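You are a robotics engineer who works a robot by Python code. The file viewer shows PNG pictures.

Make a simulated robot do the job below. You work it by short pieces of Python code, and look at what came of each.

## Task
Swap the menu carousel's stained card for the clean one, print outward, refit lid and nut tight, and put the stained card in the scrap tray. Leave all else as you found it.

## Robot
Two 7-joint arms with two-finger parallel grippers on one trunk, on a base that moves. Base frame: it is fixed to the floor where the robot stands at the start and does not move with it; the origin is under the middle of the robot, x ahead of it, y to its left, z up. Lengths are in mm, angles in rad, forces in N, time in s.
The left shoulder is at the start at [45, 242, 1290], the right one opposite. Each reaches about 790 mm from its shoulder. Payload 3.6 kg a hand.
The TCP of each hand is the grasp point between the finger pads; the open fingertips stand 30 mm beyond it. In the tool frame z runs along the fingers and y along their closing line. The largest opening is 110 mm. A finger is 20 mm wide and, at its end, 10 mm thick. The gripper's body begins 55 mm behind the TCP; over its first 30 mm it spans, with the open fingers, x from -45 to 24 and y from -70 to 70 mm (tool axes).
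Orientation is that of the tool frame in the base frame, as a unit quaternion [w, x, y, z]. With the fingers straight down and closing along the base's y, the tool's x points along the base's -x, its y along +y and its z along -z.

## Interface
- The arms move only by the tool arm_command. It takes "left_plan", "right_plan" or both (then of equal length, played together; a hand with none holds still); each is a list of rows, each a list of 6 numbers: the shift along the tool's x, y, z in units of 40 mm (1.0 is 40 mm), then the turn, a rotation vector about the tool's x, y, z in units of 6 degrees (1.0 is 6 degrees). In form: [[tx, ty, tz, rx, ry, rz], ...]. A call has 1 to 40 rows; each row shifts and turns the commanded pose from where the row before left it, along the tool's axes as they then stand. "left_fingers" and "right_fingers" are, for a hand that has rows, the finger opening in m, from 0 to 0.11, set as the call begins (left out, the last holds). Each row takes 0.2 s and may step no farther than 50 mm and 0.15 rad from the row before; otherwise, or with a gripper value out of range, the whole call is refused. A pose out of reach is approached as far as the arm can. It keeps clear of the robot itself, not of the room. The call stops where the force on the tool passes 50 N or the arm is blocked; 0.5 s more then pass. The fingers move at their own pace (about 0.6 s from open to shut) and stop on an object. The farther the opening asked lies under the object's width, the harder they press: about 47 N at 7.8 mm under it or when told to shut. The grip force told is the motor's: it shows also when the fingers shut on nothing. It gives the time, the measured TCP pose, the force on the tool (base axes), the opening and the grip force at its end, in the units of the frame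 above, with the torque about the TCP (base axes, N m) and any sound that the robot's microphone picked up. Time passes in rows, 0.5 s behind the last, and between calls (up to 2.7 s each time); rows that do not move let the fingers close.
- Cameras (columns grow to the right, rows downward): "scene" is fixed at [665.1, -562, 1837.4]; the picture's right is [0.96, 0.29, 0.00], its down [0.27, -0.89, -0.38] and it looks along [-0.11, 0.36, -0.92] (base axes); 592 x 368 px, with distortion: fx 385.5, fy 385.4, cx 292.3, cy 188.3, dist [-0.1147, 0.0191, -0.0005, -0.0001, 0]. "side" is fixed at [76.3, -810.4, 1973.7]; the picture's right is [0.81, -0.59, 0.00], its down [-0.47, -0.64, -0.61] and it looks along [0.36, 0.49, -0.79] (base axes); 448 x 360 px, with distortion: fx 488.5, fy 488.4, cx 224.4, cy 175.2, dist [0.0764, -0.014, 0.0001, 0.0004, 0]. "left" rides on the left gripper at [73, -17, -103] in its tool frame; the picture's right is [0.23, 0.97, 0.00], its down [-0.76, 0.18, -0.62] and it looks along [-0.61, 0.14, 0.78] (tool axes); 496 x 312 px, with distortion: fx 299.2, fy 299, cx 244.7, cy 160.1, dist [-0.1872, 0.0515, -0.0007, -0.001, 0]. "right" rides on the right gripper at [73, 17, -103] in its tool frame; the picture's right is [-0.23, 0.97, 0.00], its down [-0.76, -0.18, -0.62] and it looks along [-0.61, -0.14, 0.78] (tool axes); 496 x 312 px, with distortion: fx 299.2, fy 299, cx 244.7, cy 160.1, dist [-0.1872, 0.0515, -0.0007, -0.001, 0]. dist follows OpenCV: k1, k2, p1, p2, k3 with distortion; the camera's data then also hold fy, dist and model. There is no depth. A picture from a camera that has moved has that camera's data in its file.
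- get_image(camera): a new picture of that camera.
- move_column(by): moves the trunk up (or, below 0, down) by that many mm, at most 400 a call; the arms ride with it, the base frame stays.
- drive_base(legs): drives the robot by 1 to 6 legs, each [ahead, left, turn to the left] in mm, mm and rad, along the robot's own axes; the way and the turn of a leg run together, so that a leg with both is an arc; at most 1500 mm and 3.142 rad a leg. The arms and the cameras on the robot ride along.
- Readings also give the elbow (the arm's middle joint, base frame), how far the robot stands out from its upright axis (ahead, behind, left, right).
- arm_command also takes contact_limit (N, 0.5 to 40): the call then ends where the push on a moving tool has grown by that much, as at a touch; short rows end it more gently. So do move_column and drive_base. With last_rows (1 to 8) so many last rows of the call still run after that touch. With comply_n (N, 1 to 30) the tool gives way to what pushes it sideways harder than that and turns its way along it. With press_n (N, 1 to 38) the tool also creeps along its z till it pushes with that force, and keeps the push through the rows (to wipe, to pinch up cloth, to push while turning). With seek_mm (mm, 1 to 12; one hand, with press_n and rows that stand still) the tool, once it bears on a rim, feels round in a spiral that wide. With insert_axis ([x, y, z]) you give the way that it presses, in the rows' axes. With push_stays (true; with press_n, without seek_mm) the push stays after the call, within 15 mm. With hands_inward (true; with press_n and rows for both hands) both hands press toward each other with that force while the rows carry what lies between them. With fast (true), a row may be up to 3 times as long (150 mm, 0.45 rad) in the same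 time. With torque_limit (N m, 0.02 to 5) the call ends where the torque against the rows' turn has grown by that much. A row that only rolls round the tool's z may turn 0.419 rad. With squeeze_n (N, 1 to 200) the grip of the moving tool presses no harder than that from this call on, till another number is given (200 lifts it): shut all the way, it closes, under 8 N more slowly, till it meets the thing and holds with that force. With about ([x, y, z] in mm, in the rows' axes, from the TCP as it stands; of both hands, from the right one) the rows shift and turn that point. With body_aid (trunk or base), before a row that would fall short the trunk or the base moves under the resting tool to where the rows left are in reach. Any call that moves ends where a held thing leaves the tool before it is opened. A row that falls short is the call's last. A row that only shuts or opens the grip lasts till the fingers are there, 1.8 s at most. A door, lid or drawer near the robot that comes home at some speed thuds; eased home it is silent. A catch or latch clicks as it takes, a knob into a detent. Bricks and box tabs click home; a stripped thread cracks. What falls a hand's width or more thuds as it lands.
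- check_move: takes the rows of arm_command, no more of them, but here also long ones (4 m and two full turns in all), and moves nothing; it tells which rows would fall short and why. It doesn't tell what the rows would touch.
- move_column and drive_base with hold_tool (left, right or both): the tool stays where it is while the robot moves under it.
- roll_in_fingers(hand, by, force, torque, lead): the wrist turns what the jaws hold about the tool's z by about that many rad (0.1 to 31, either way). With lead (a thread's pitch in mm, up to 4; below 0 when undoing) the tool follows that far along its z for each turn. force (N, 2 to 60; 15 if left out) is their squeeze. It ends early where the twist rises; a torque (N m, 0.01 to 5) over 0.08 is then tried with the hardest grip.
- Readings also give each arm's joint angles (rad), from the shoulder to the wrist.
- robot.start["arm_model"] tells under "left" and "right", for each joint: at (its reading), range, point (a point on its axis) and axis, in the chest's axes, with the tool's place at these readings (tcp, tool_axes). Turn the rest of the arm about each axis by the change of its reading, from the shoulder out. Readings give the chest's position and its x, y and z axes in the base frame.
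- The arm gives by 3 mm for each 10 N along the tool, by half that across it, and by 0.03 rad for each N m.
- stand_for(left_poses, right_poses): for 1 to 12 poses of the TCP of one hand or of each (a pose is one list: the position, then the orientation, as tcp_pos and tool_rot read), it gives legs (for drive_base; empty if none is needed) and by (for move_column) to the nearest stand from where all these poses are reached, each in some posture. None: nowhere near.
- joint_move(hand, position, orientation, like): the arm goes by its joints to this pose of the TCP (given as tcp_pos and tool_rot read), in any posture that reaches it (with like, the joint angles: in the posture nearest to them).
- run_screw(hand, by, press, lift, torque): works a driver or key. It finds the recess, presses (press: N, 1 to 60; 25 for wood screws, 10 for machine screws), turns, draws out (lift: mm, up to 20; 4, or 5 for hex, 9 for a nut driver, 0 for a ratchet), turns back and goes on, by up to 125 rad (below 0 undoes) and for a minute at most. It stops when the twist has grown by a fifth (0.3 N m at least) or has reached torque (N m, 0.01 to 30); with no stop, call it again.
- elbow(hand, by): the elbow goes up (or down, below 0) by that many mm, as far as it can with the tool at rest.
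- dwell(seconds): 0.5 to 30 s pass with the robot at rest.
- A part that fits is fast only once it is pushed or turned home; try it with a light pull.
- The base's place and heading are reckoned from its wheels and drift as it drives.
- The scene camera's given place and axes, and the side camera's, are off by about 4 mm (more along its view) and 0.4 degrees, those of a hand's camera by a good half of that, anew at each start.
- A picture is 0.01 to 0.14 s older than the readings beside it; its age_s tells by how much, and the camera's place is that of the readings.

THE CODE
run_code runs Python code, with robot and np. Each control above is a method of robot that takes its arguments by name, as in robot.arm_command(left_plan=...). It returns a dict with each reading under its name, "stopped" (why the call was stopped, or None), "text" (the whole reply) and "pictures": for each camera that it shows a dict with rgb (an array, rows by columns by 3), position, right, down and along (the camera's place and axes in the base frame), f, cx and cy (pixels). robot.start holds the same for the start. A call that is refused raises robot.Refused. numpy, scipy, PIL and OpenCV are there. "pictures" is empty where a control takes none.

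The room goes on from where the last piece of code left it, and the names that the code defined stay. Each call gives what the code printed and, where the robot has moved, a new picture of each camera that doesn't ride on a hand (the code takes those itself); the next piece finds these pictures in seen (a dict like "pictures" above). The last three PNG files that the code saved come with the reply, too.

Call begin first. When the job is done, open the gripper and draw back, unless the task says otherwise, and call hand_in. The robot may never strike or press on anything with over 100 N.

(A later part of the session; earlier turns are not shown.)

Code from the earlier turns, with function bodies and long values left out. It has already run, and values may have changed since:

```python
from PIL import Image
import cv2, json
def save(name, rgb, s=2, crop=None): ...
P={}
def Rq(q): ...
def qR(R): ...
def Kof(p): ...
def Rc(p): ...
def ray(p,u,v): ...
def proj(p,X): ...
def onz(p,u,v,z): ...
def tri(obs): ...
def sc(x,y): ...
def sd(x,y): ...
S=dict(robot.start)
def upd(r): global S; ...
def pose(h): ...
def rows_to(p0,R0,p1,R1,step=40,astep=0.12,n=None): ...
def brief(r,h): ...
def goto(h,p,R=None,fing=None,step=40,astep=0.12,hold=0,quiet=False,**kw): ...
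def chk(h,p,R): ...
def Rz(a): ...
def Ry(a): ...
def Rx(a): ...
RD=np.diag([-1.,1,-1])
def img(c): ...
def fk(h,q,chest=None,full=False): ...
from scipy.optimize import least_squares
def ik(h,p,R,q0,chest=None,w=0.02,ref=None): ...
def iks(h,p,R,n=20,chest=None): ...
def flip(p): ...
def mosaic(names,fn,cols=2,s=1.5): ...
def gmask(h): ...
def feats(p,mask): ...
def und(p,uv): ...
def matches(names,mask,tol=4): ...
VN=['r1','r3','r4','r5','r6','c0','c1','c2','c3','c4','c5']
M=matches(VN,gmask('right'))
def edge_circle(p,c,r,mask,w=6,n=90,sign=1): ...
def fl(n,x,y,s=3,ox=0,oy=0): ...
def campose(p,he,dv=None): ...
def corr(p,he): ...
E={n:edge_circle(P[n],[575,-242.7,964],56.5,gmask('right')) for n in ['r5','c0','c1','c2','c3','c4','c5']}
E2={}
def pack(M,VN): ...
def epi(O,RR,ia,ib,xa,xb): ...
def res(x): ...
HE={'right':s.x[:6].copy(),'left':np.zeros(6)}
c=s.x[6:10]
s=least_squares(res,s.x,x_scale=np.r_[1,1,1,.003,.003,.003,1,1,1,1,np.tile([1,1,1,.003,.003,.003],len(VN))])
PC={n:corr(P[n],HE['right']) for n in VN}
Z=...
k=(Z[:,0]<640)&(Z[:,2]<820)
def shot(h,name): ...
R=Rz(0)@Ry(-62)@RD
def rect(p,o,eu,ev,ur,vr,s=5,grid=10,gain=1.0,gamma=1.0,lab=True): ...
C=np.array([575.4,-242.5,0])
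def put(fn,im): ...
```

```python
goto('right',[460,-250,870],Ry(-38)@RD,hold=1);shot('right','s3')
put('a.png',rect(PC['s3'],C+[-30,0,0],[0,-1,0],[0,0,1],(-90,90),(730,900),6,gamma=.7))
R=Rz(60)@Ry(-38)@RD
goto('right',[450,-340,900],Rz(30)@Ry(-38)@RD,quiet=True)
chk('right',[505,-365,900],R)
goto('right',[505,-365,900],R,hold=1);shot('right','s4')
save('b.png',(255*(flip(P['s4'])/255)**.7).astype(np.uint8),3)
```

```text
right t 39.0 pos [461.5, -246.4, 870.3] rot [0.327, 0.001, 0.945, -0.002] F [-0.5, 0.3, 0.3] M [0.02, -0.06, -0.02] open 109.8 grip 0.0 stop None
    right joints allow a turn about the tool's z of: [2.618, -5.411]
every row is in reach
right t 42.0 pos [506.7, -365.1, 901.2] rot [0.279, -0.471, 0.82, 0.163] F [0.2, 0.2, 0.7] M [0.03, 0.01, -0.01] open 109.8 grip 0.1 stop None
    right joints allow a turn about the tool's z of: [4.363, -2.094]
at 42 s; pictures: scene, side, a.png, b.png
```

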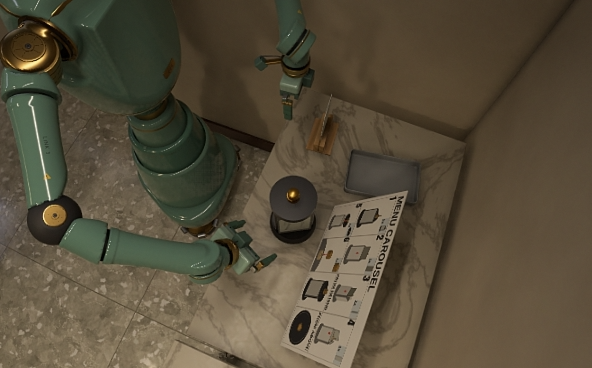

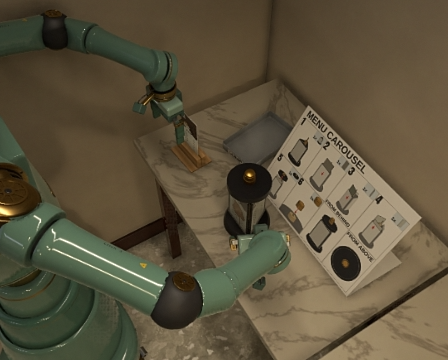

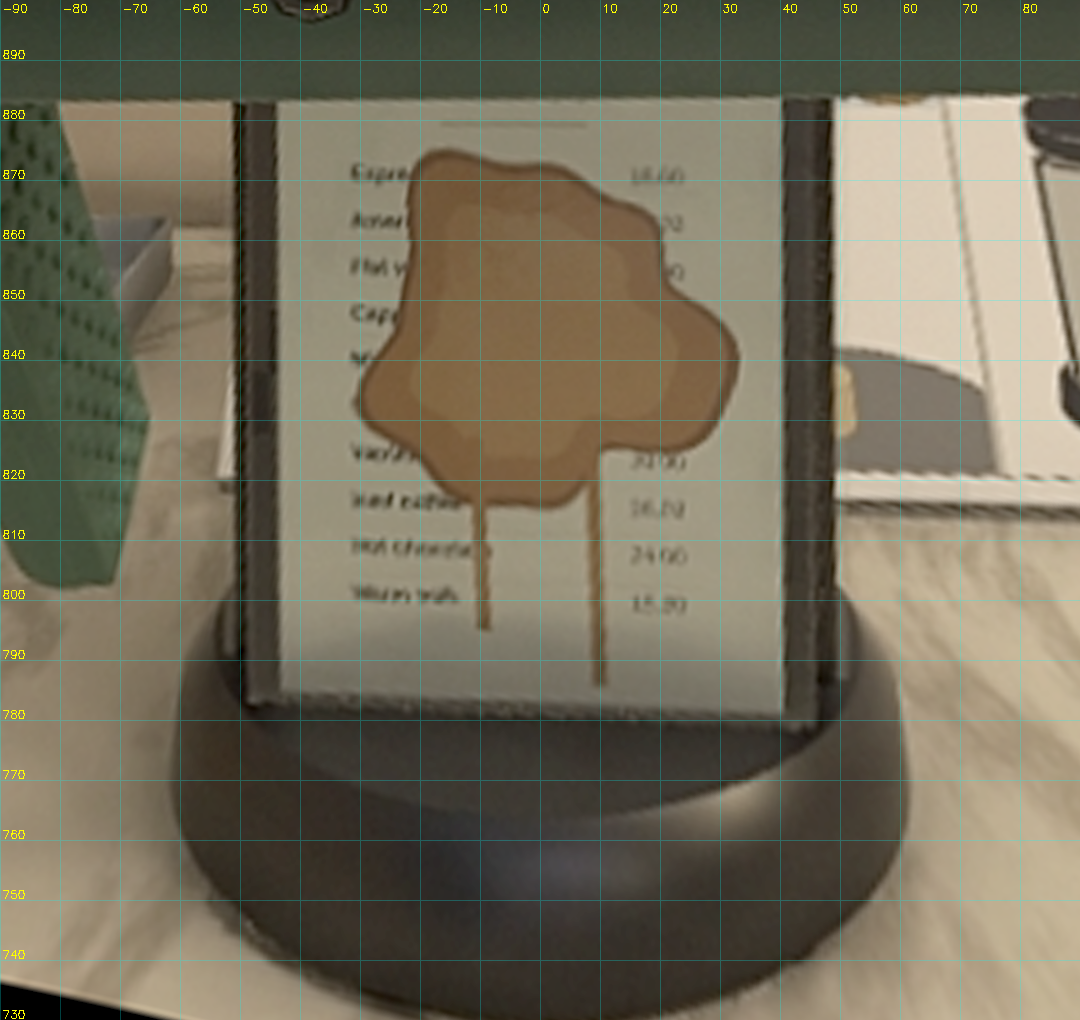

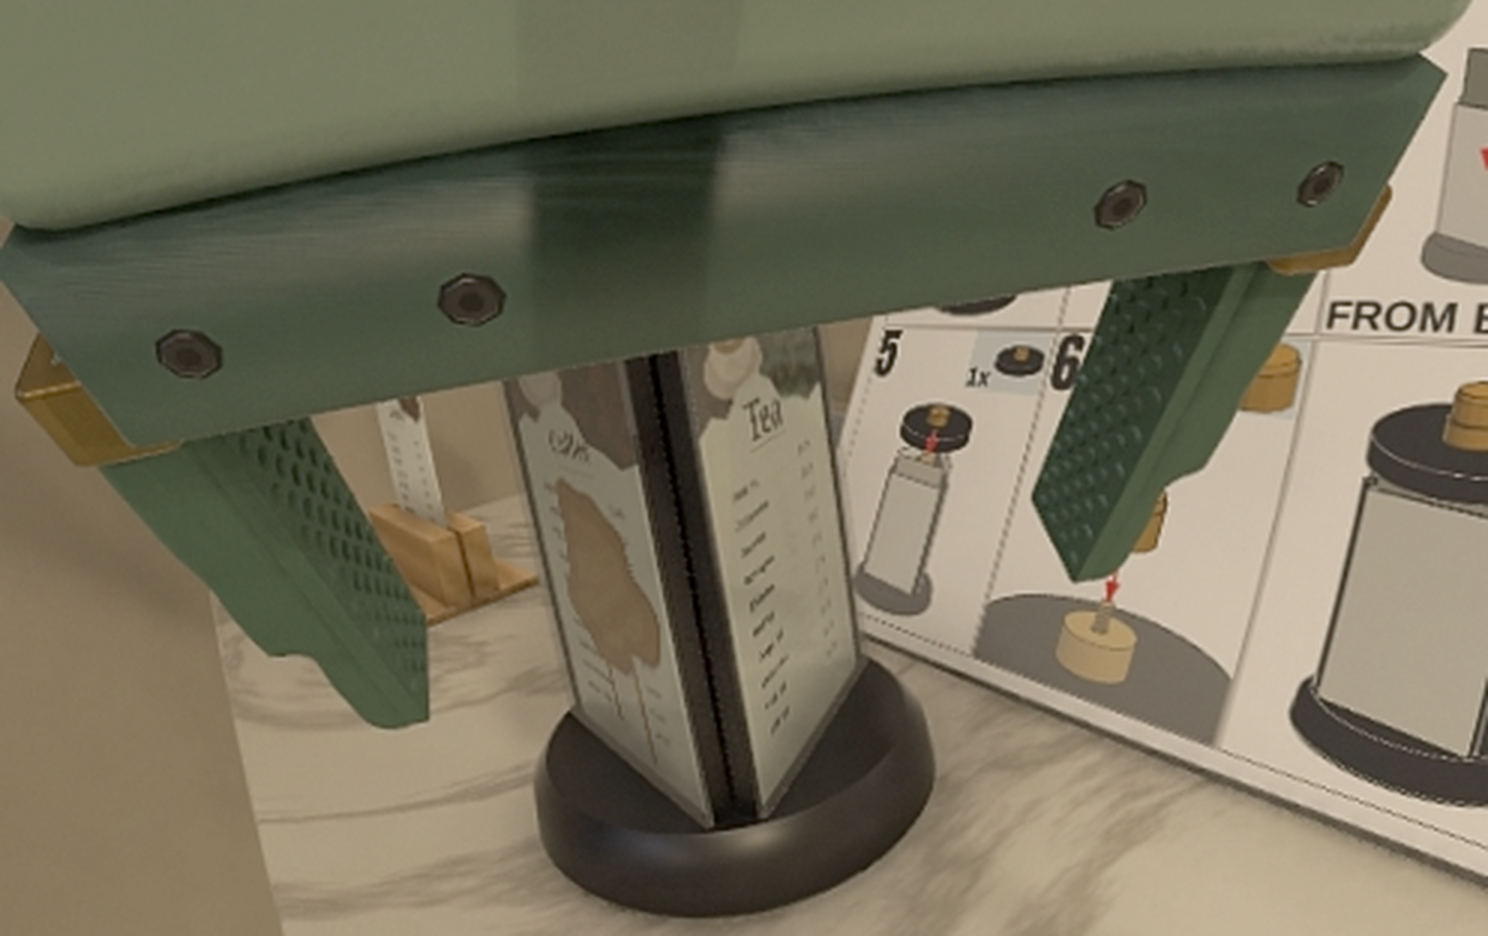

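```python
goto('right',[490,-380,1080],Rz(45)@Ry(-10)@RD)
ims=[rect(PC[n],C+[0,0,781],[0,-1,0],[1,0,0],(-80,80),(-80,80),4.5,gamma=.6) for n in ['s3','s4']]
put('a.png',np.hstack(ims))
def Rside(az,tilt,camup=True):
    z=np.array([np.cos(np.radians(az))*np.cos(np.radians(tilt)),np.sin(np.radians(az))*np.cos(np.radians(tilt)),-np.sin(np.radians(tilt))])
    y=np.cross(z,[0,0,1.]);y/=np.linalg.norm(y)
    if not camup:y=-y
    return np.c_[np.cross(y,z),y,z]
for az in [-34.5,-94.5]:
  for cu in [True,False]:
    R=Rside(az,12,cu);print(az,cu,R[:,0]);iks('left',C+[0,0,835]-15*R[:,2],R,n=12)
print(S['left_joint angles'])
```

```text
right t 43.4 pos [488.9, -380.5, 1079.2] rot [0.082, -0.382, 0.92, 0.03] F [0.5, 0.5, 1.1] M [-0.01, -0.01, 0.01] open 109.8 grip 0.1 stop None
    right joints allow a turn about the tool's z of: [2.967, -3.142]
-34.5 True [ 0.17 -0.12  0.98]
-34.5 False [-0.17  0.12 -0.98]
-94.5 True [-0.02 -0.21  0.98]
-94.5 False [ 0.02  0.21 -0.98]
[1.381, 0.185, -1.503, 1.306, 1.902, -1.845, 1.7]
at 43 s; pictures: scene, side, a.png
```

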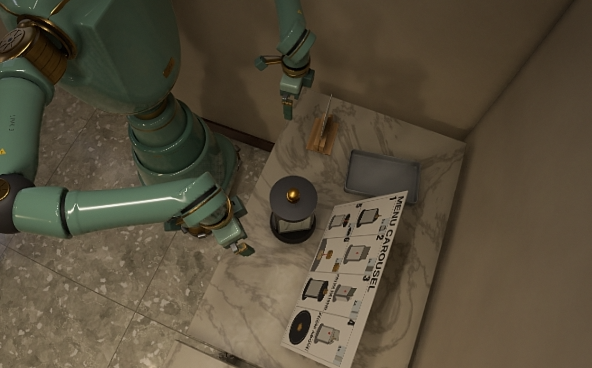

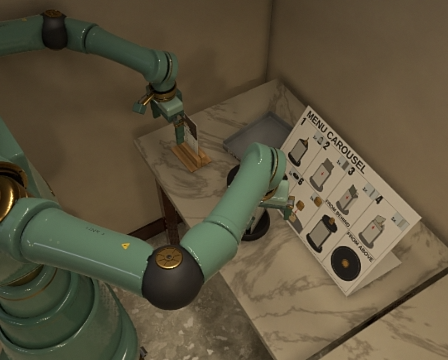

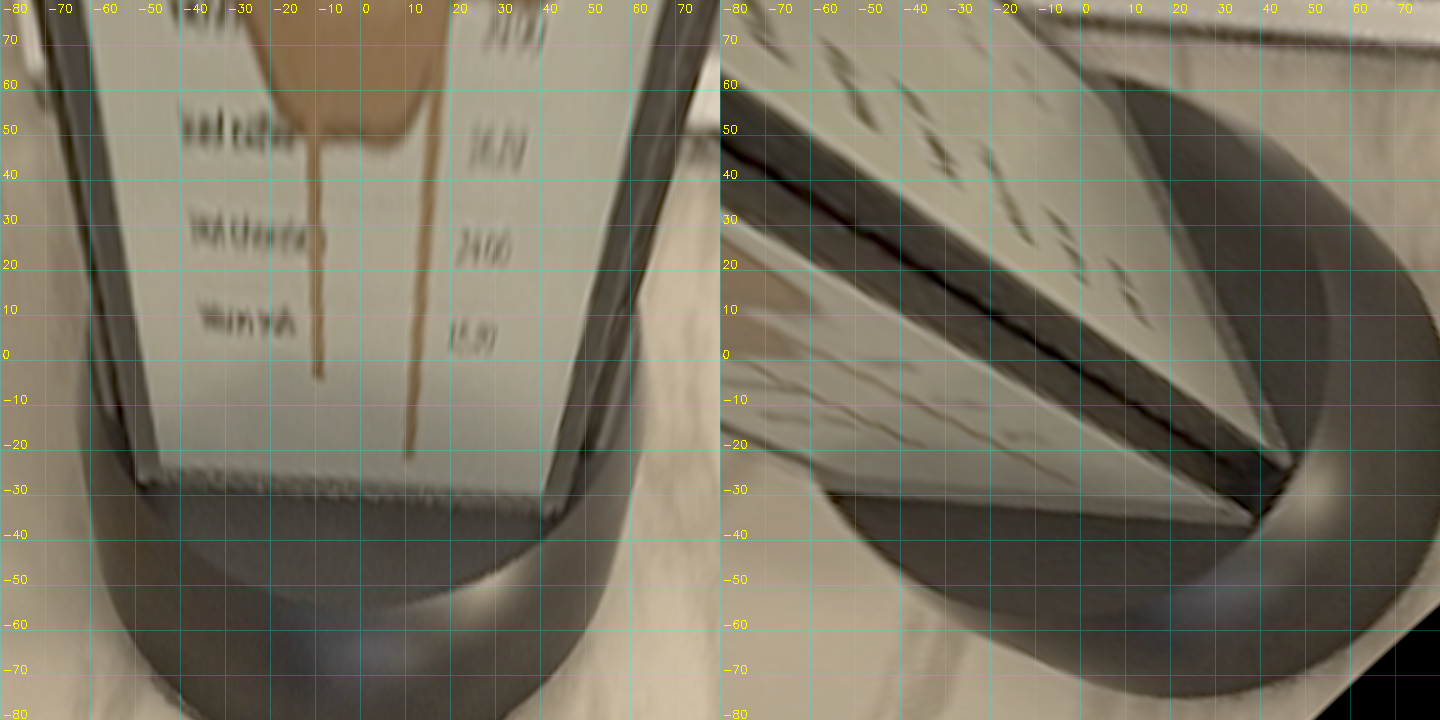

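```python
for dz in [-150,-230]:
  ch=(np.array(S['chest position'])+[0,0,dz],np.array(S['chest axes']).T)
  for az in [-34.5]:
    for cu in [True,False]:
      R=Rside(az,12,cu);print(dz,az,cu);iks('left',C+[0,0,835]-15*R[:,2],R,n=12,chest=ch)
  print('right');iks('right',C+[0,0,1010],RD,n=10,chest=ch)
R=Rside(-34.5,12,False)
print(robot.stand_for(left_poses=[list(map(float,C+[0,0,835]-15*R[:,2]))+qR(R)],right_poses=[[575,-242,1010]+qR(RD),[545,-240,1140]+qR(Rz(85)@RD)])['text'])
```

```text
-150 -34.5 True
left [ 0.92 -0.35 -1.35  0.72 -0.61 -0.54 -1.38] margin 0.05 elbow [262.06 106.72 958.03]
left [ 0.79 -0.4  -1.03  0.72  2.14  0.43  1.28] margin 0.00 elbow [239.78  96.76 941.34]
-150 -34.5 False
left [ 0.79 -0.4  -1.03  0.72 -0.78 -0.43  1.49] margin 0.00 elbow [239.53  96.81 941.06]
right
right [ 1.61  0.54 -1.29  1.17  2.25 -2.26  1.42] margin 0.60 elbow [ 327.5  -378.72 1138.15]
right [ 2.15 -0.4   2.39  1.17  0.43  1.52  2.24] margin 0.00 elbow [ 313.7  -137.96 1265.28]
-230 -34.5 True
left [ 1.07 -0.25 -1.41  1.03 -0.13 -0.77 -1.58] margin 0.15 elbow [296.64 136.02 905.05]
-230 -34.5 False
left [ 0.76 -0.39 -0.89  1.03 -0.29 -0.61  0.92] margin 0.01 elbow [238.07 102.94 855.35]
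left [ 1.02 -0.26 -1.33  1.03  2.59  0.75 -2.06] margin 0.14 elbow [289.47 133.72 895.48]
right
right [ 2.21 -0.4   2.26  1.05  0.34  1.8   2.14] margin 0.00 elbow [ 304.85 -140.32 1204.39]
right [ 1.82  0.5  -1.41  1.06  2.48 -2.38  1.46] margin 0.38 elbow [ 327.67 -366.58 1115.75]
legs: [[75.0, 0.0, 0.0]]
by: -200.0
at 43 s; pictures: scene, side
```

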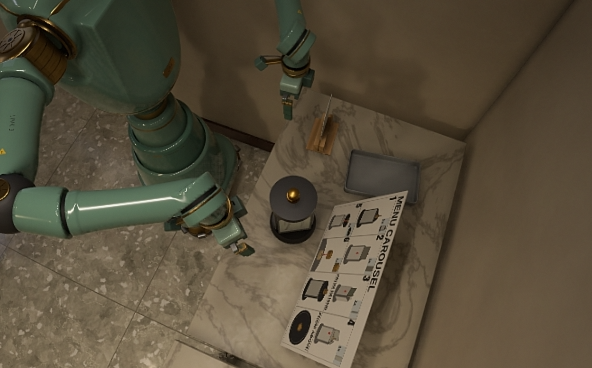

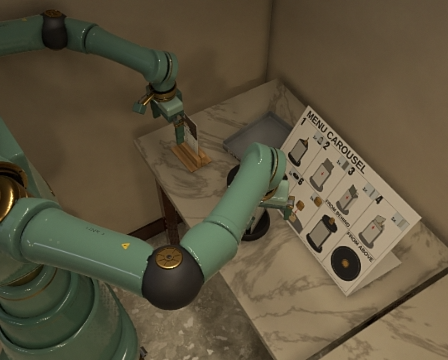

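```python
pr=corr(P['right'],HE['right'])
print('table edge',[onz(pr,u/2,v/2,761) for u,v in [(172,157),(500,100),(800,66)]])
print('tray', [onz(*fl('c2',x,y-468,1.5)[:1],*fl('c2',x,y-468,1.5)[1:],790) for x,y in [(420,655),(455,740)]])
put('a.png',np.hstack([rect(PC[n],[0,0,786],[0,-1,0],[1,0,0],(-140,140),(500,900),2.4,grid=20,gamma=.7) for n in ['c2','c3']]))
Rh=Rside(-34.5,10,True)
qL=np.array([1.07,-0.25,-1.41,1.03,-0.13,-0.77,-1.58]);qRr=np.array([1.61,0.54,-1.29,1.17,2.25,-2.26,1.42])
for d in [(50,-60,-150),(50,-100,-150),(60,-80,-200),(80,-100,-170),(40,-100,-200)]:
    ch=(np.array(S['chest position'])+d,np.array(S['chest axes']).T);o=[]
    for h,p,R,q0 in [('left',C+[0,0,835]-15*Rh[:,2],Rh,qL),('left',C+[0,0,850]-110*Rh[:,2],Rh,qL),('right',C+[0,0,1010],RD,qRr),('right',[547,-240,1140],Rz(85)@RD,qRr),('right',[581,50,955],Rz(90)@RD,qRr),('right',[581,50,1100],Rz(90)@RD,qRr),('right',[700,-40,850],Ry(-35)@Rz(90)@RD,qRr)]:
        q,e,m=ik(h,np.array(p,float),R,q0,ch,w=0.2);o.append('%.2f/%.2f'%(e,m))
    print(d,o)
```

```text
table edge [array([ 393.17, -622.57,  761.  ]), array([ 422.6 , -277.29,  761.  ]), array([444.18,  16.88, 761.  ])]
tray [array([688.47,  19.97, 790.  ]), array([ 690.51, -105.15,  790.  ])]
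(50, -60, -150) ['0.01/0.36', '0.01/0.59', '0.01/0.54', '0.02/0.13', '0.25/0.00', '1.59/0.00', '0.02/0.20']
(50, -100, -150) ['0.01/0.49', '0.01/0.62', '0.01/0.54', '0.02/0.14', '2.64/0.00', '3.94/0.00', '0.05/0.02']
(60, -80, -200) ['0.01/0.46', '0.01/0.53', '0.01/0.39', '0.30/0.00', '0.99/0.00', '3.23/0.00', '0.02/0.19']
(80, -100, -170) ['0.01/0.53', '0.01/0.50', '0.01/0.46', '0.01/0.06', '1.09/0.00', '2.69/0.00', '0.02/0.16']
(40, -100, -200) ['0.01/0.51', '0.01/0.53', '0.01/0.41', '0.03/0.00', '3.37/0.00', '5.53/0.00', '0.05/0.02']
at 43 s; pictures: a.png
```

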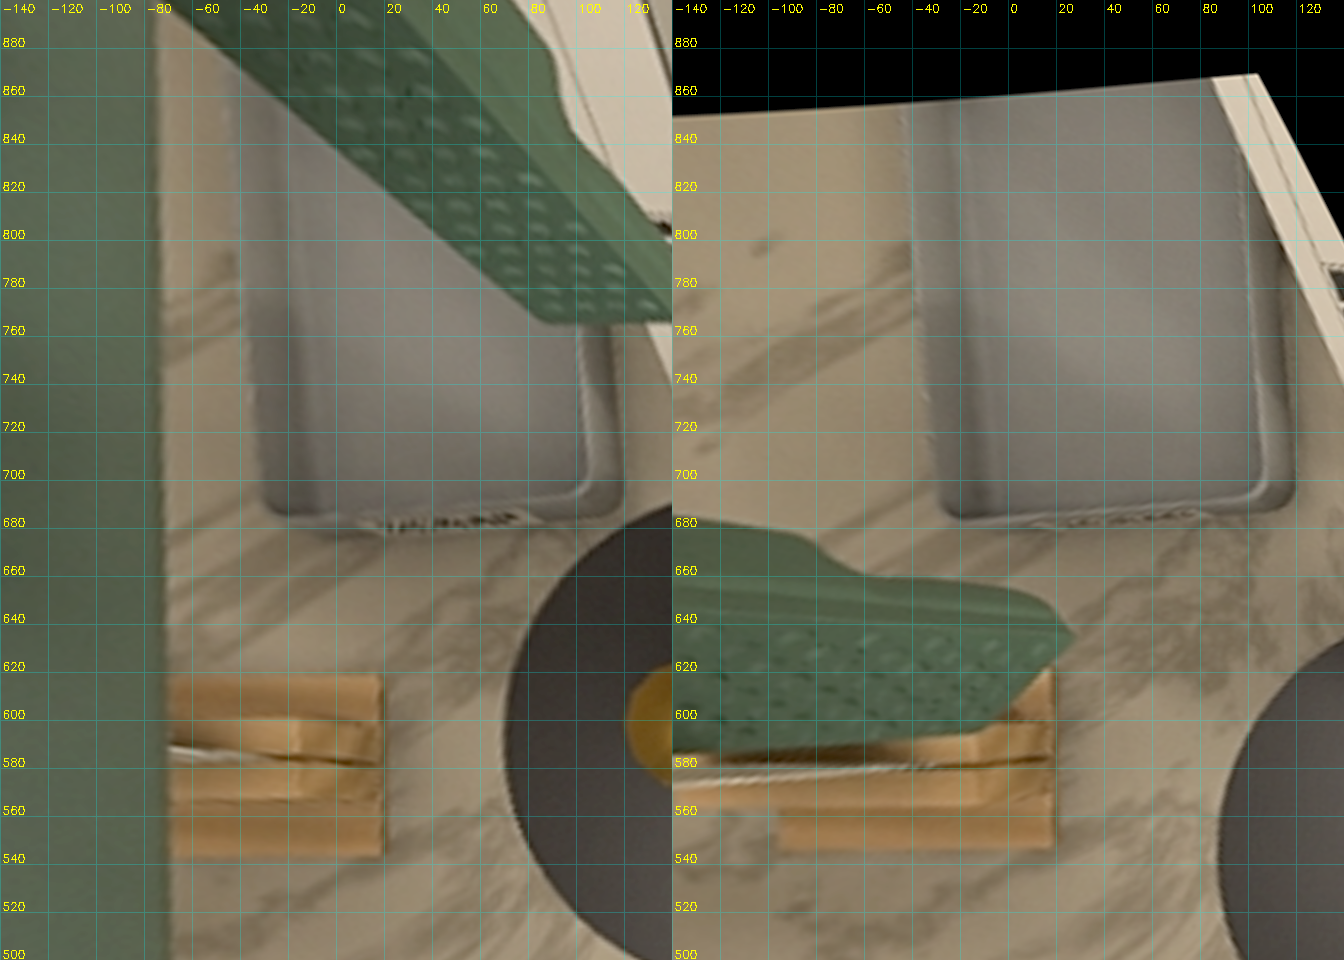

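```python
for d in [(60,-20,-150),(75,-20,-130),(75,-40,-130),(90,-30,-120),(75,0,-150)]:
    o=[]
    for h,p,R,q0,up in [('left',C+[0,0,835]-15*Rh[:,2],Rh,qL,0),('left',C+[0,0,850]-110*Rh[:,2],Rh,qL,0),('right',C+[0,0,1010],RD,qRr,0),('right',[547,-240,1140],Rz(85)@RD,qRr,1),('right',[581,50,955],Rz(90)@RD,qRr,1),('right',[581,50,1040],Rz(90)@RD,qRr,1),('right',[700,-40,850],Ry(-35)@Rz(90)@RD,qRr,0)]:
        ch=(np.array(S['chest position'])+[d[0],d[1],d[2] if not up else -50],np.array(S['chest axes']).T)
        q,e,m=ik(h,np.array(p,float),R,q0,ch,w=0.2);o.append('%.2f/%.2f'%(e,m))
    print(d,o)
```

```text
(60, -20, -150) ['0.01/0.23', '0.01/0.46', '0.01/0.53', '0.01/0.41', '0.02/0.10', '0.02/0.18', '0.01/0.38']
(75, -20, -130) ['0.01/0.23', '0.01/0.46', '0.01/0.57', '0.01/0.39', '0.02/0.18', '0.02/0.24', '0.01/0.41']
(75, -40, -130) ['0.01/0.30', '0.01/0.53', '0.01/0.57', '0.01/0.40', '0.02/0.07', '0.02/0.15', '0.01/0.34']
(90, -30, -120) ['0.01/0.27', '0.01/0.50', '0.01/0.59', '0.01/0.38', '0.02/0.19', '0.02/0.25', '0.01/0.40']
(75, 0, -150) ['0.01/0.17', '0.01/0.40', '0.01/0.51', '0.01/0.39', '0.02/0.27', '0.02/0.32', '0.01/0.48']
at 43 s; pictures: none, as the robot has not moved
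```

```python
r=upd(robot.drive_base(legs=[[75,-20,0]],hold_tool='both'));print(r['text'])
r=upd(robot.move_column(by=-130,hold_tool='both'));print(r['text'])
```

```text
time_s: 45.5
left_tcp_pos: [499.0, 24.3, 999.7]
left_tool_rot: [-0.002, 0.0, 1.0, 0.0]
left_ft_force: [0.8, -0.5, 0.5]
left_moment: [-0.01, -0.02, 0.05]
left_opening: 110.4
left_grip_force: 0.0
left_joint angles: [1.381, 0.199, -1.506, 1.337, 1.904, -1.845, 1.719]
left_elbow: [350.0, 271.0, 1211.1]
right_tcp_pos: [489.1, -380.4, 1079.3]
right_tool_rot: [0.082, -0.383, 0.92, 0.031]
right_ft_force: [0.4, -0.2, -0.7]
right_moment: [-0.01, -0.01, 0.0]
right_opening: 109.8
right_grip_force: 0.1
right_joint angles: [1.888, 1.143, -1.969, 1.681, 2.115, -1.447, 0.126]
right_elbow: [203.9, -518.1, 1314.6]
trunk travel left (down, up): [-404.0, 359.0]
robot x, y, heading: [3.0, -1.1, -0.005]
stands out: [549.0, 275.0, 339.0, 584.0]
chest position: [31.7, -1.2, 1291.0]
chest axes: [[0.9975, -0.0001, -0.071], [0.0001, 1.0, 0.0002], [0.071, -0.0002, 0.9975]]
stops so far: 1
stopped in leg 1: the robot was blocked (the scanner: something stands in an arm's way); the commanded pose is now the measured one
time_s: 48.1
left_tcp_pos: [496.9, 10.6, 1001.1]
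left_tool_rot: [0.002, 0.005, 1.0, 0.0]
left_ft_force: [0.1, -0.9, -1.5]
left_moment: [-0.01, 0.01, 0.01]
left_opening: 110.4
left_grip_force: 0.0
left_joint angles: [1.55, 0.195, -1.496, 1.443, 2.07, -1.957, 1.869]
left_elbow: [375.3, 271.8, 1185.7]
right_tcp_pos: [489.6, -380.4, 1080.3]
right_tool_rot: [0.082, -0.383, 0.92, 0.031]
right_ft_force: [0.4, -0.5, 0.3]
right_moment: [0.0, -0.01, -0.01]
right_opening: 109.8
right_grip_force: 0.1
right_joint angles: [2.053, 1.19, -1.908, 1.74, 2.244, -1.66, 0.234]
right_elbow: [202.9, -520.6, 1269.3]
the left forearm leant on something, up to 52 N
trunk travel left (down, up): [-342.0, 421.0]
robot x, y, heading: [3.1, -0.7, -0.005]
stands out: [545.0, 275.0, 335.0, 591.0]
chest position: [45.4, -1.0, 1228.0]
chest axes: [[0.9936, 0.0008, -0.1127], [-0.0008, 1.0, 0.0007], [0.1127, -0.0006, 0.9936]]
hardest press of base, trunk or arm so far: 50 N
stops so far: 2
stopped: the arm was blocked (left forearm on something outside, ahead, 1.23 m up); the commanded pose is now the measured one
the left hand was carried 15.0 mm aside
at 48 s; hardest press of base, trunk or arm so far: 50 N; pictures: scene, side
```

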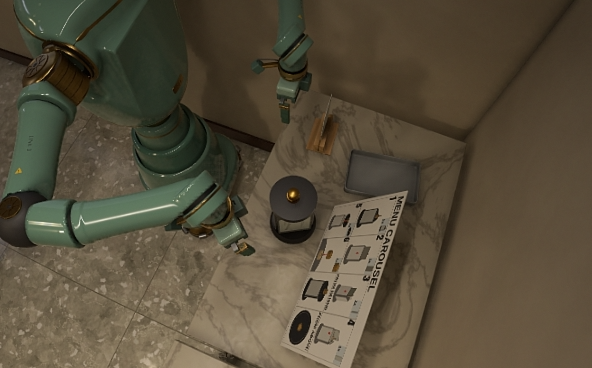

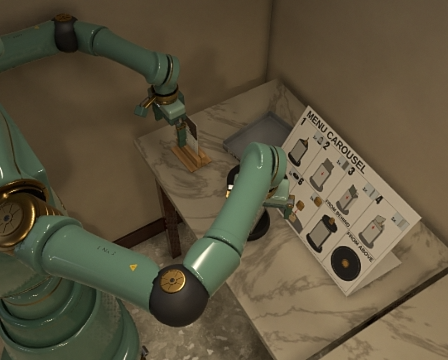

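```python
print('table corners',[onz(*sc(x,y),761) for x,y in [(903,293),(275,78),(680,1190)]])
print('wall foot',[onz(P['scene'],x,y,80) for x,y in [(215,127),(270,145)]])
r=upd(robot.drive_base(legs=[[0,-30,0]]));print(r['text'])
```

```text
table corners [array([1031.39,  177.66,  761.  ]), array([484.68, 226.33, 761.  ]), array([ 978.22, -534.  ,  761.  ])]
wall foot [array([-40.27, 348.26,  80.  ]), array([274.44, 328.76,  80.  ])]
time_s: 49.6
left_tcp_pos: [496.0, -17.9, 1002.2]
left_tool_rot: [0.002, 0.005, 1.0, -0.001]
left_ft_force: [0.1, 1.1, -1.0]
left_moment: [-0.03, 0.01, 0.0]
left_opening: 110.4
left_grip_force: 0.1
left_joint angles: [1.548, 0.197, -1.494, 1.443, 2.068, -1.957, 1.868]
left_elbow: [374.7, 244.0, 1186.1]
right_tcp_pos: [489.8, -408.8, 1081.9]
right_tool_rot: [0.082, -0.383, 0.92, 0.031]
right_ft_force: [0.1, 1.3, 0.1]
right_moment: [0.01, 0.0, 0.0]
right_opening: 109.8
right_grip_force: 0.1
right_joint angles: [2.053, 1.19, -1.908, 1.74, 2.244, -1.658, 0.234]
right_elbow: [200.4, -550.9, 1269.0]
trunk travel left (down, up): [-342.0, 421.0]
robot x, y, heading: [1.7, -30.1, 0.002]
stands out: [545.0, 275.0, 337.0, 589.0]
chest position: [47.3, -29.0, 1228.8]
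chest axes: [[0.9936, 0.0009, -0.1128], [-0.0009, 1.0, -0.0006], [0.1128, 0.0007, 0.9936]]
hardest press of base, trunk or arm so far: 50 N
stops so far: 2
at 50 s; hardest press of base, trunk or arm so far: 50 N; pictures: scene, side
```

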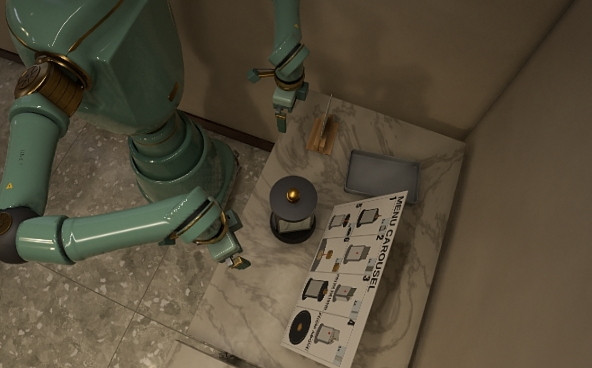

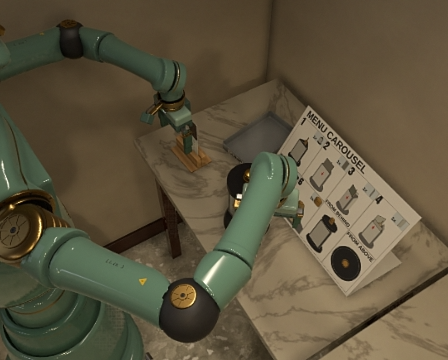

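```python
r=upd(robot.elbow(hand='left',by=-70));brief(r,'left');print(S['left_elbow'],S['left_joint angles'],S['stands out'])
shot('left','l1');save('a.png',flip(P['l1']),3)
```

```text
left t 50.7 pos [495.9, -18.4, 1002.1] rot [0.001, 0.005, 1.0, -0.001] F [-0.3, -0.1, -0.5] M [0.02, 0.02, -0.01] open 110.4 grip 0.1 stop None
    hardest press of base, trunk or arm so far: 50 N | stops so far: 2
[357.7, 227.0, 1122.7] [1.302, 0.134, -1.148, 1.443, 2.012, -2.363, 2.033] [548.0, 275.0, 327.0, 590.0]
at 51 s; hardest press of base, trunk or arm so far: 50 N; pictures: scene, side, a.png
```

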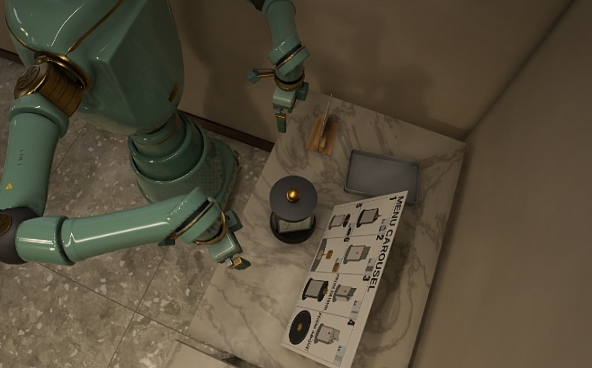

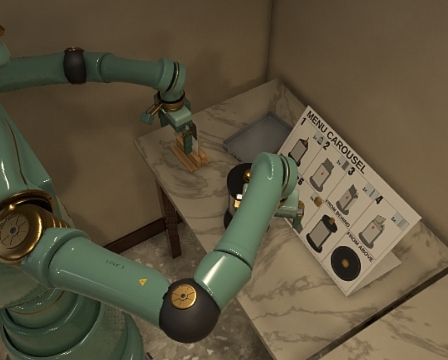

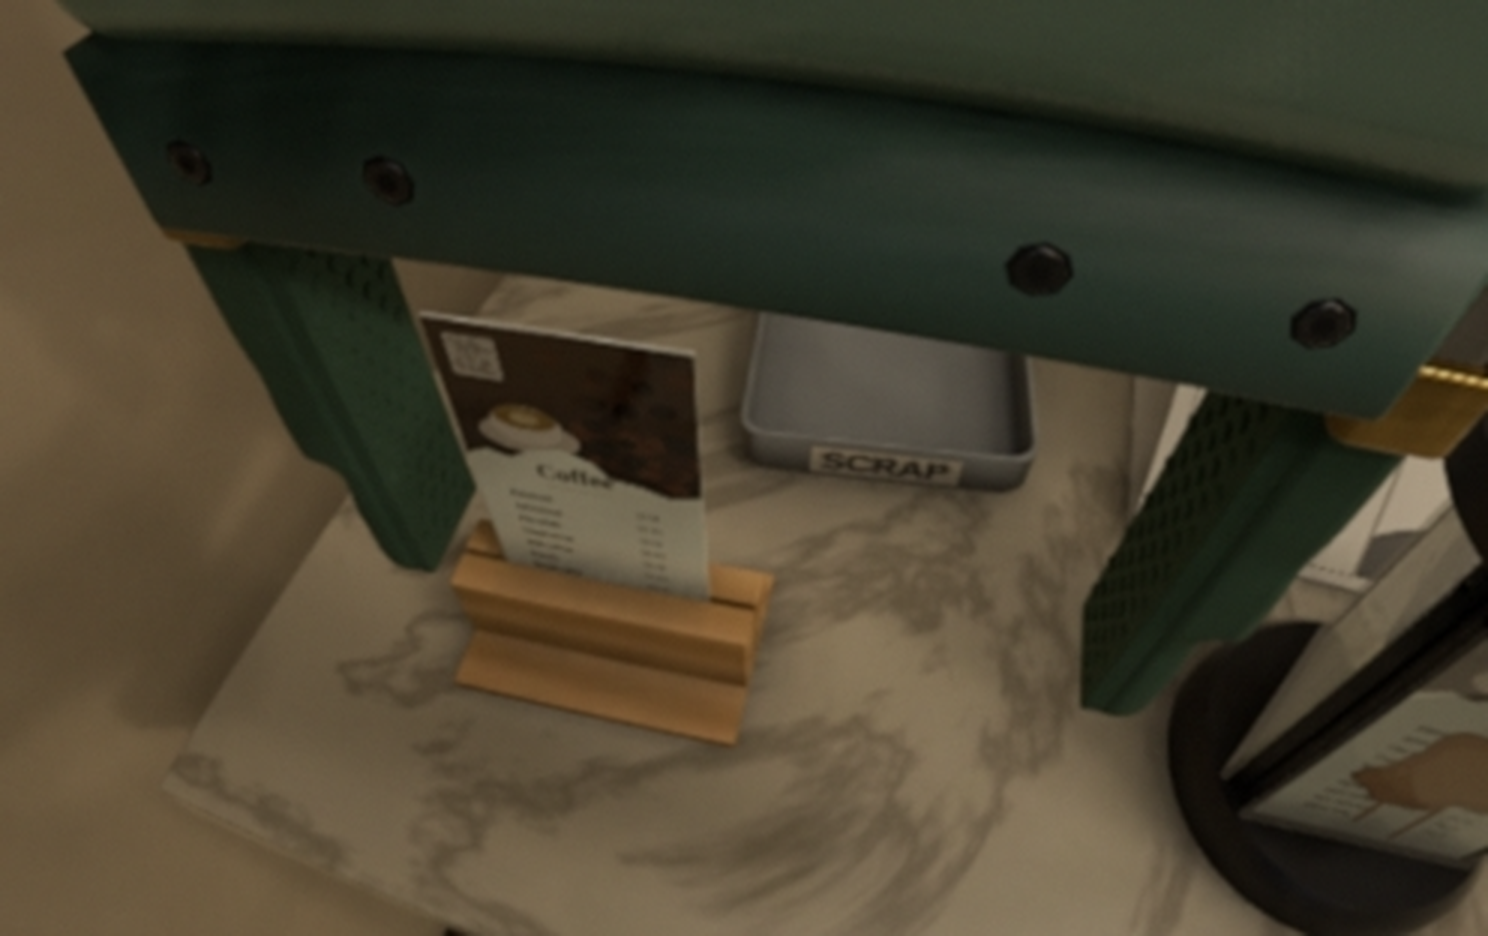

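```python
def brief(r,h):
    print(h,'t',r.get('time_s'),'pos',r.get(h+'_tcp_pos'),'rot',r.get(h+'_tool_rot'),'F',r.get(h+'_ft_force'),'M',r.get(h+'_moment'),'open',r.get(h+'_opening'),'grip',r.get(h+'_grip_force'),'elb',r.get(h+'_elbow'),'stop',r.get('stopped'))
    ex=[l for l in r['text'].split('\n') if not any(l.startswith(k) for k in ['time_s','left_','right_','trunk travel','robot x','stands out','chest ','stops so far','hardest press of base, trunk or arm so far: 50 N'])]
    if ex: print('   ',' | '.join(ex))
r=goto('left',[490,-70,1040],Rz(-10)@RD,step=25,hold=1);shot('left','l2')
if not r['stopped'] and S['left_elbow'][1]<235:
    r=goto('left',[480,-130,1060],Rside(-34.5,70,False),step=25,hold=1);shot('left','l3')
print(S['left_joint angles'],S['stands out'])
```

```text
left t 51.8 pos [488.8, -70.0, 1040.8] rot [0.0, 0.088, 0.996, 0.001] F [0.1, 0.0, -0.7] M [-0.02, 0.03, -0.01] open 110.4 grip 0.1 elb [369.9, 181.3, 1153.6] stop None
    left joints allow a turn about the tool's z of: [5.236, -1.92]
left t 53.1 pos [480.8, -130.7, 1059.6] rot [0.166, 0.294, 0.94, -0.052] F [-0.1, 0.6, 0.3] M [-0.01, 0.05, 0.03] open 110.4 grip 0.0 elb [350.1, 153.7, 1108.3] stop None
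    left joints allow a turn about the tool's z of: [4.363, -1.396]
[1.237, -0.106, -1.018, 1.532, 1.625, -2.299, 1.504] [541.0, 275.0, 300.0, 590.0]
at 53 s; hardest press of base, trunk or arm so far: 50 N; pictures: scene, side
```

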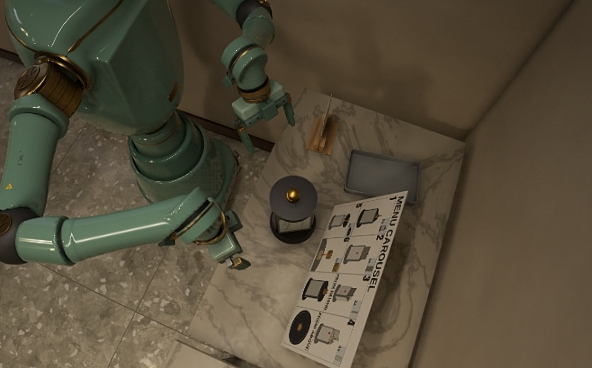

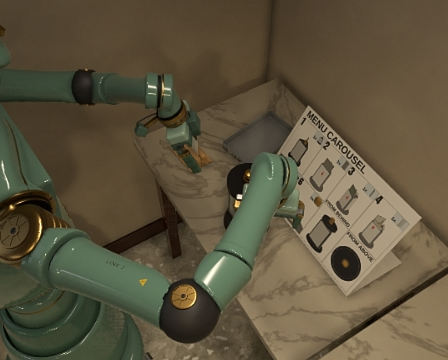

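```python
r=upd(robot.drive_base(legs=[[55,0,0]]));brief(r,'left');brief(r,'right');print(S['robot x, y, heading'],S['chest position'],S['stands out'])
```

```text
left t 54.5 pos [534.2, -132.6, 1059.4] rot [0.165, 0.293, 0.94, -0.052] F [-1.7, 0.3, 0.1] M [0.0, -0.01, 0.01] open 110.4 grip 0.1 elb [404.4, 151.2, 1109.1] stop None
right t 54.5 pos [541.7, -410.3, 1081.7] rot [0.082, -0.381, 0.92, 0.03] F [-0.3, -0.5, 0.2] M [0.01, 0.0, 0.01] open 109.8 grip 0.0 elb [257.7, -550.8, 1268.2] stop None
[60.4, -31.7, -0.0] [98.4, -30.4, 1228.6] [540.0, 318.0, 300.0, 590.0]
at 54 s; hardest press of base, trunk or arm so far: 50 N; pictures: scene, side
```

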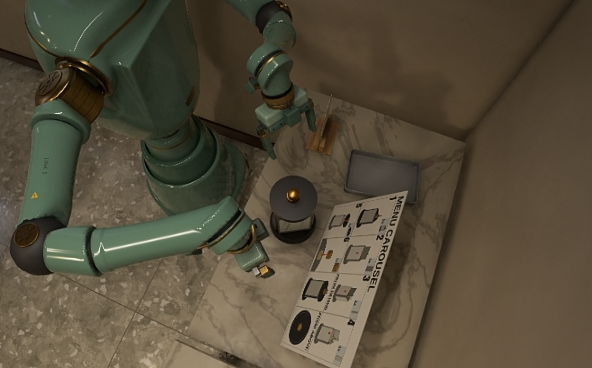

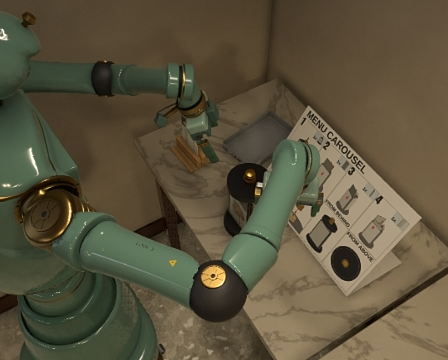

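```python
r=upd(robot.move_column(by=-70,hold_tool='both'));brief(r,'left');brief(r,'right');print(S['robot x, y, heading'],S['chest position'],S['chest axes'],S['stands out'],S['left_joint angles'])
for cu in [False,True]:
  for tl in [10,18]:
    R=Rside(-34.5,tl,cu);print(cu,tl);iks('left',C+[0,0,860]-15*R[:,2],R,n=10)
```

```text
left t 56.3 pos [536.0, -130.4, 1059.1] rot [0.165, 0.293, 0.94, -0.052] F [0.3, 0.5, 0.4] M [0.02, 0.02, 0.0] open 110.4 grip 0.1 elb [440.0, 153.0, 1094.7] stop None
right t 56.3 pos [542.2, -410.1, 1081.5] rot [0.082, -0.381, 0.92, 0.03] F [-0.8, 0.1, 0.2] M [0.0, 0.0, 0.01] open 109.8 grip 0.1 elb [262.1, -554.9, 1218.8] stop None
[60.3, -31.6, -0.0] [122.2, -30.0, 1161.5] [[0.9852, -0.0014, -0.1712], [0.0015, 1.0, 0.0003], [0.1712, -0.0005, 0.9852]] [541.0, 318.0, 300.0, 593.0] [1.48, -0.103, -1.025, 1.58, 1.909, -2.429, 1.724]
False 10
left [ 0.48 -0.25 -0.96  1.34 -0.61 -0.59  1.04] margin 0.16 elbow [248.82 112.6  881.22]
False 18
left [ 0.89 -0.11 -1.4   1.39  2.46  1.01 -2.2 ] margin 0.29 elbow [346.33 149.24 929.57]
left [ 0.56 -0.23 -1.01  1.39 -0.29 -0.81  0.95] margin 0.17 elbow [269.15 115.82 888.79]
True 10
left [ 0.58 -0.19 -1.08  1.34  2.2   0.68  0.87] margin 0.21 elbow [272.89 127.15 886.8 ]
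left [ 0.85 -0.1  -1.43  1.34 -0.43 -0.93 -1.48] margin 0.30 elbow [337.99 151.24 921.85]
True 18
left [ 0.63 -0.2  -1.09  1.39  2.43  0.86  0.62] margin 0.21 elbow [286.2  125.64 894.12]
at 56 s; hardest press of base, trunk or arm so far: 50 N; pictures: scene, side
```

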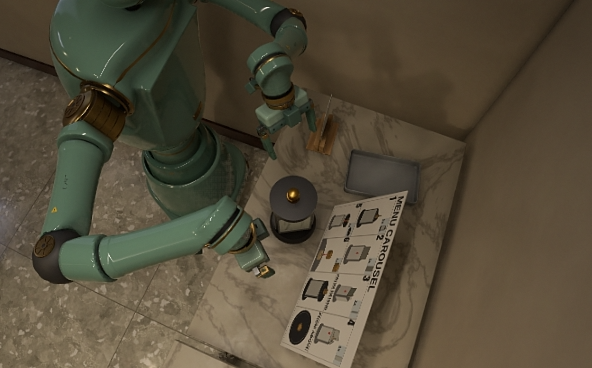

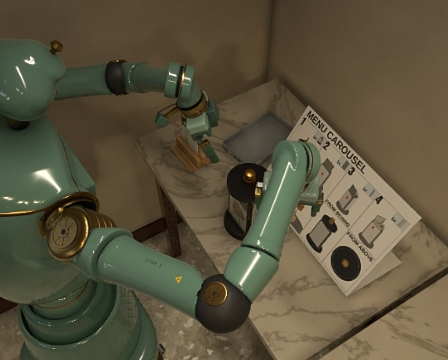

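```python
r=goto('left',[480,-140,1010],Rside(-34.5,55,False),step=20,hold=1);shot('left','l4')
if not r['stopped'] and S['left_elbow'][1]<200:
    r=goto('left',[470,-160,940],Rside(-34.5,35,False),step=20,hold=1);shot('left','l5')
print(S['left_joint angles'])
for i,(yaw,back,z) in enumerate([(90,20,1080),(45,20,1080),(0,20,1080)]):
    R=Rz(yaw)@RD
    r=goto('right',C+R[:,0]*back+[0,0,z],R,hold=1)
    if r['stopped']: break
    shot('right','d%d'%i)
def fitlid(names,c0,r=58.83,z=None):
    c=np.array(c0,float)
    for w in [9,4,3]:
        obs=[]
        for n in names:
            e=edge_circle(PC[n],c,r,gmask('right'),w=w)
            X=np.array([onz(PC[n],*u,c[2]) for u in e])-c;d=(c[:2]-PC[n]['position'][:2]);d/=np.linalg.norm(d)
            k=(X[:,:2]@d)>-15;obs.append((PC[n]['position'],np.c_[und(PC[n],e[k]),np.ones(k.sum())]@Rc(PC[n])))
        def f(x):
            zz=x[2] if z is None else z
            return np.concatenate([np.linalg.norm((o+d*((zz-o[2])/d[:,2])[:,None])[:,:2]-x[:2],axis=1)-r for o,d in obs])
        s=least_squares(f,c,loss='cauchy',f_scale=0.4);c=s.x
    return c,np.median(abs(s.fun))
print(fitlid(['d0','d1','d2'],[575.4,-242.5,958.2]))
for n in ['d0','d1','d2']: print(fitlid([n],[575.4,-242.5,958.2]))
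mosaic(['d0','d2','l4','l5'],'a.png')
```

```text
left t 57.9 pos [478.8, -141.7, 1010.1] rot [0.286, 0.282, 0.911, -0.09] F [0.2, 0.6, 0.7] M [0.0, 0.01, 0.0] open 110.4 grip 0.0 elb [420.4, 166.5, 1018.8] stop None
    left joints allow a turn about the tool's z of: [4.712, -1.222]
left t 59.1 pos [470.0, -160.8, 940.6] rot [0.442, 0.265, 0.846, -0.138] F [-0.2, 0.0, 0.5] M [0.01, -0.07, 0.02] open 110.4 grip 0.1 elb [386.4, 199.2, 957.6] stop None
    left joints allow a turn about the tool's z of: [5.76, -1.571]
[1.045, 0.056, -1.41, 2.051, 0.663, -1.836, 1.632]
right t 61.1 pos [575.7, -262.3, 1077.3] rot [0.002, 0.708, -0.707, 0.003] F [-1.0, 0.3, 0.6] M [0.01, 0.02, 0.0] open 109.8 grip 0.1 elb [368.6, -466.7, 1243.5] stop None
    right joints allow a turn about the tool's z of: [3.491, -3.665]
right t 63.1 pos [560.3, -255.5, 1081.5] rot [0.0, -0.38, 0.925, 0.0] F [0.3, 1.2, 0.3] M [-0.02, 0.01, 0.0] open 109.8 grip 0.0 elb [355.0, -467.8, 1276.1] stop None
    right joints allow a turn about the tool's z of: [2.618, -4.363]
right t 64.9 pos [556.2, -243.1, 1079.8] rot [-0.002, -0.001, 1.0, 0.001] F [-0.4, -0.2, 1.1] M [-0.04, -0.05, -0.05] open 109.8 grip 0.0 elb [351.4, -448.5, 1306.2] stop None
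    right joints allow a turn about the tool's z of: [1.92, -5.236]
(array([ 575.51, -243.21,  958.72]), np.float64(0.2743099581696349))
(array([ 574.38, -242.93,  957.31]), np.float64(0.008342404042238627))
(array([ 575.78, -243.16,  958.61]), np.float64(0.007443446696669298))
(array([ 577.55, -243.01,  955.92]), np.float64(0.015882203444242293))
at 65 s; hardest press of base, trunk or arm so far: 50 N; pictures: scene, side, a.png
```

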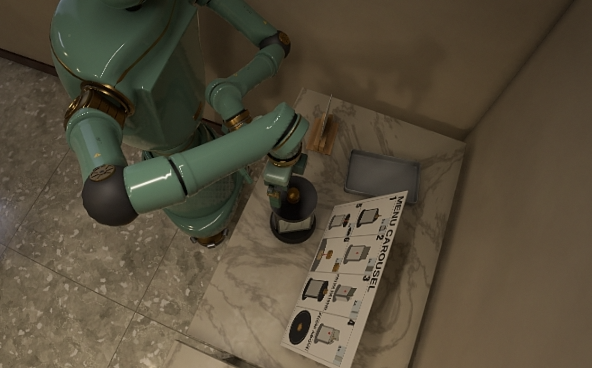

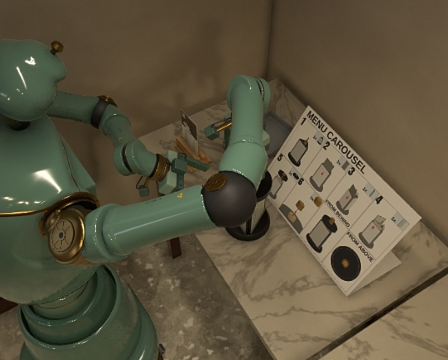

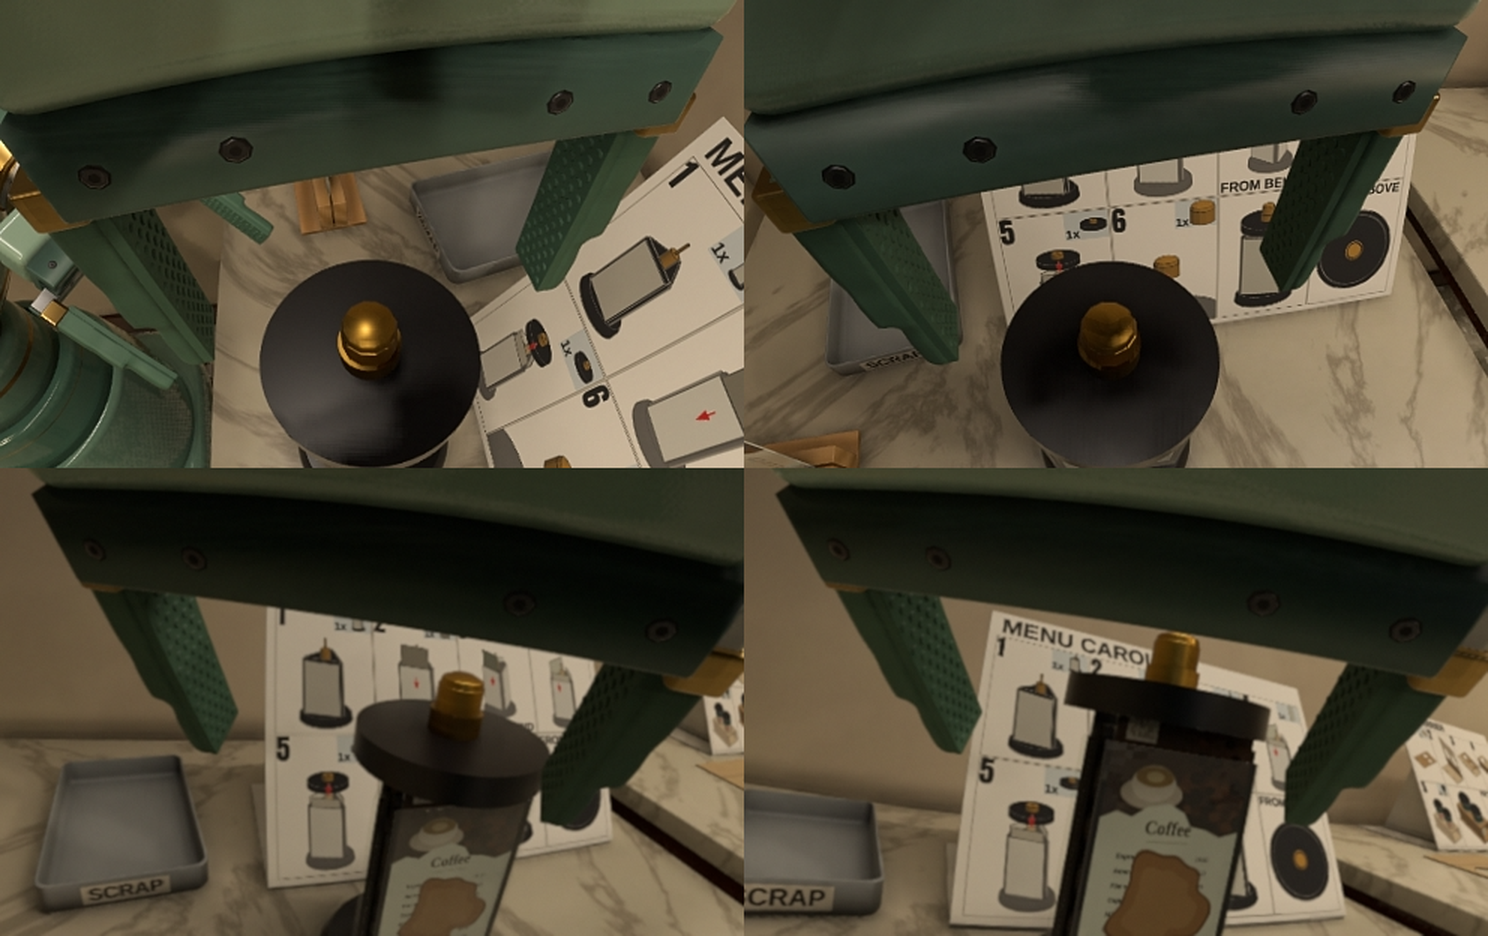

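```python
C=np.array([575.6,-243.1,0])
def dirv(a): return np.array([np.cos(np.radians(a)),np.sin(np.radians(a)),0])
RH=Rside(-34.5,8,False)
G=C+12.5*dirv(235.5)+14*dirv(145.5)+[0,0,872]
print(G)
chk('left',G+85*dirv(145.5),RH)
r=goto('left',G+95*dirv(145.5)+[0,0,25],Rside(-34.5,20,False),step=15,astep=.08)
if not r['stopped'] and S['left_elbow'][1]<215:
    r=goto('left',G+85*dirv(145.5),RH,step=15,astep=.08,hold=1)
print(S['left_joint angles'],S['stands out'])
shot('left','l6');shot('right','d3');mosaic(['l6','d3'],'a.png')
```

```text
[ 556.98 -245.47  872.  ]
every row is in reach
left t 66.3 pos [477.6, -189.4, 896.7] rot [0.549, 0.244, 0.781, -0.171] F [-1.0, 0.2, 0.7] M [-0.01, -0.01, 0.0] open 110.4 grip 0.1 elb [369.5, 197.3, 945.9] stop None
    left joints allow a turn about the tool's z of: [5.934, -2.094]
left t 67.3 pos [489.1, -197.9, 872.8] rot [0.627, 0.221, 0.721, -0.195] F [-0.1, -0.4, -0.2] M [0.0, -0.01, 0.0] open 110.4 grip 0.1 elb [362.1, 193.9, 934.9] stop None
    left joints allow a turn about the tool's z of: [5.934, -1.92]
[0.979, 0.035, -1.737, 1.698, -0.272, -1.363, 1.957] [550.0, 318.0, 299.0, 495.0]
at 67 s; hardest press of base, trunk or arm so far: 50 N; pictures: scene, side, a.png
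```

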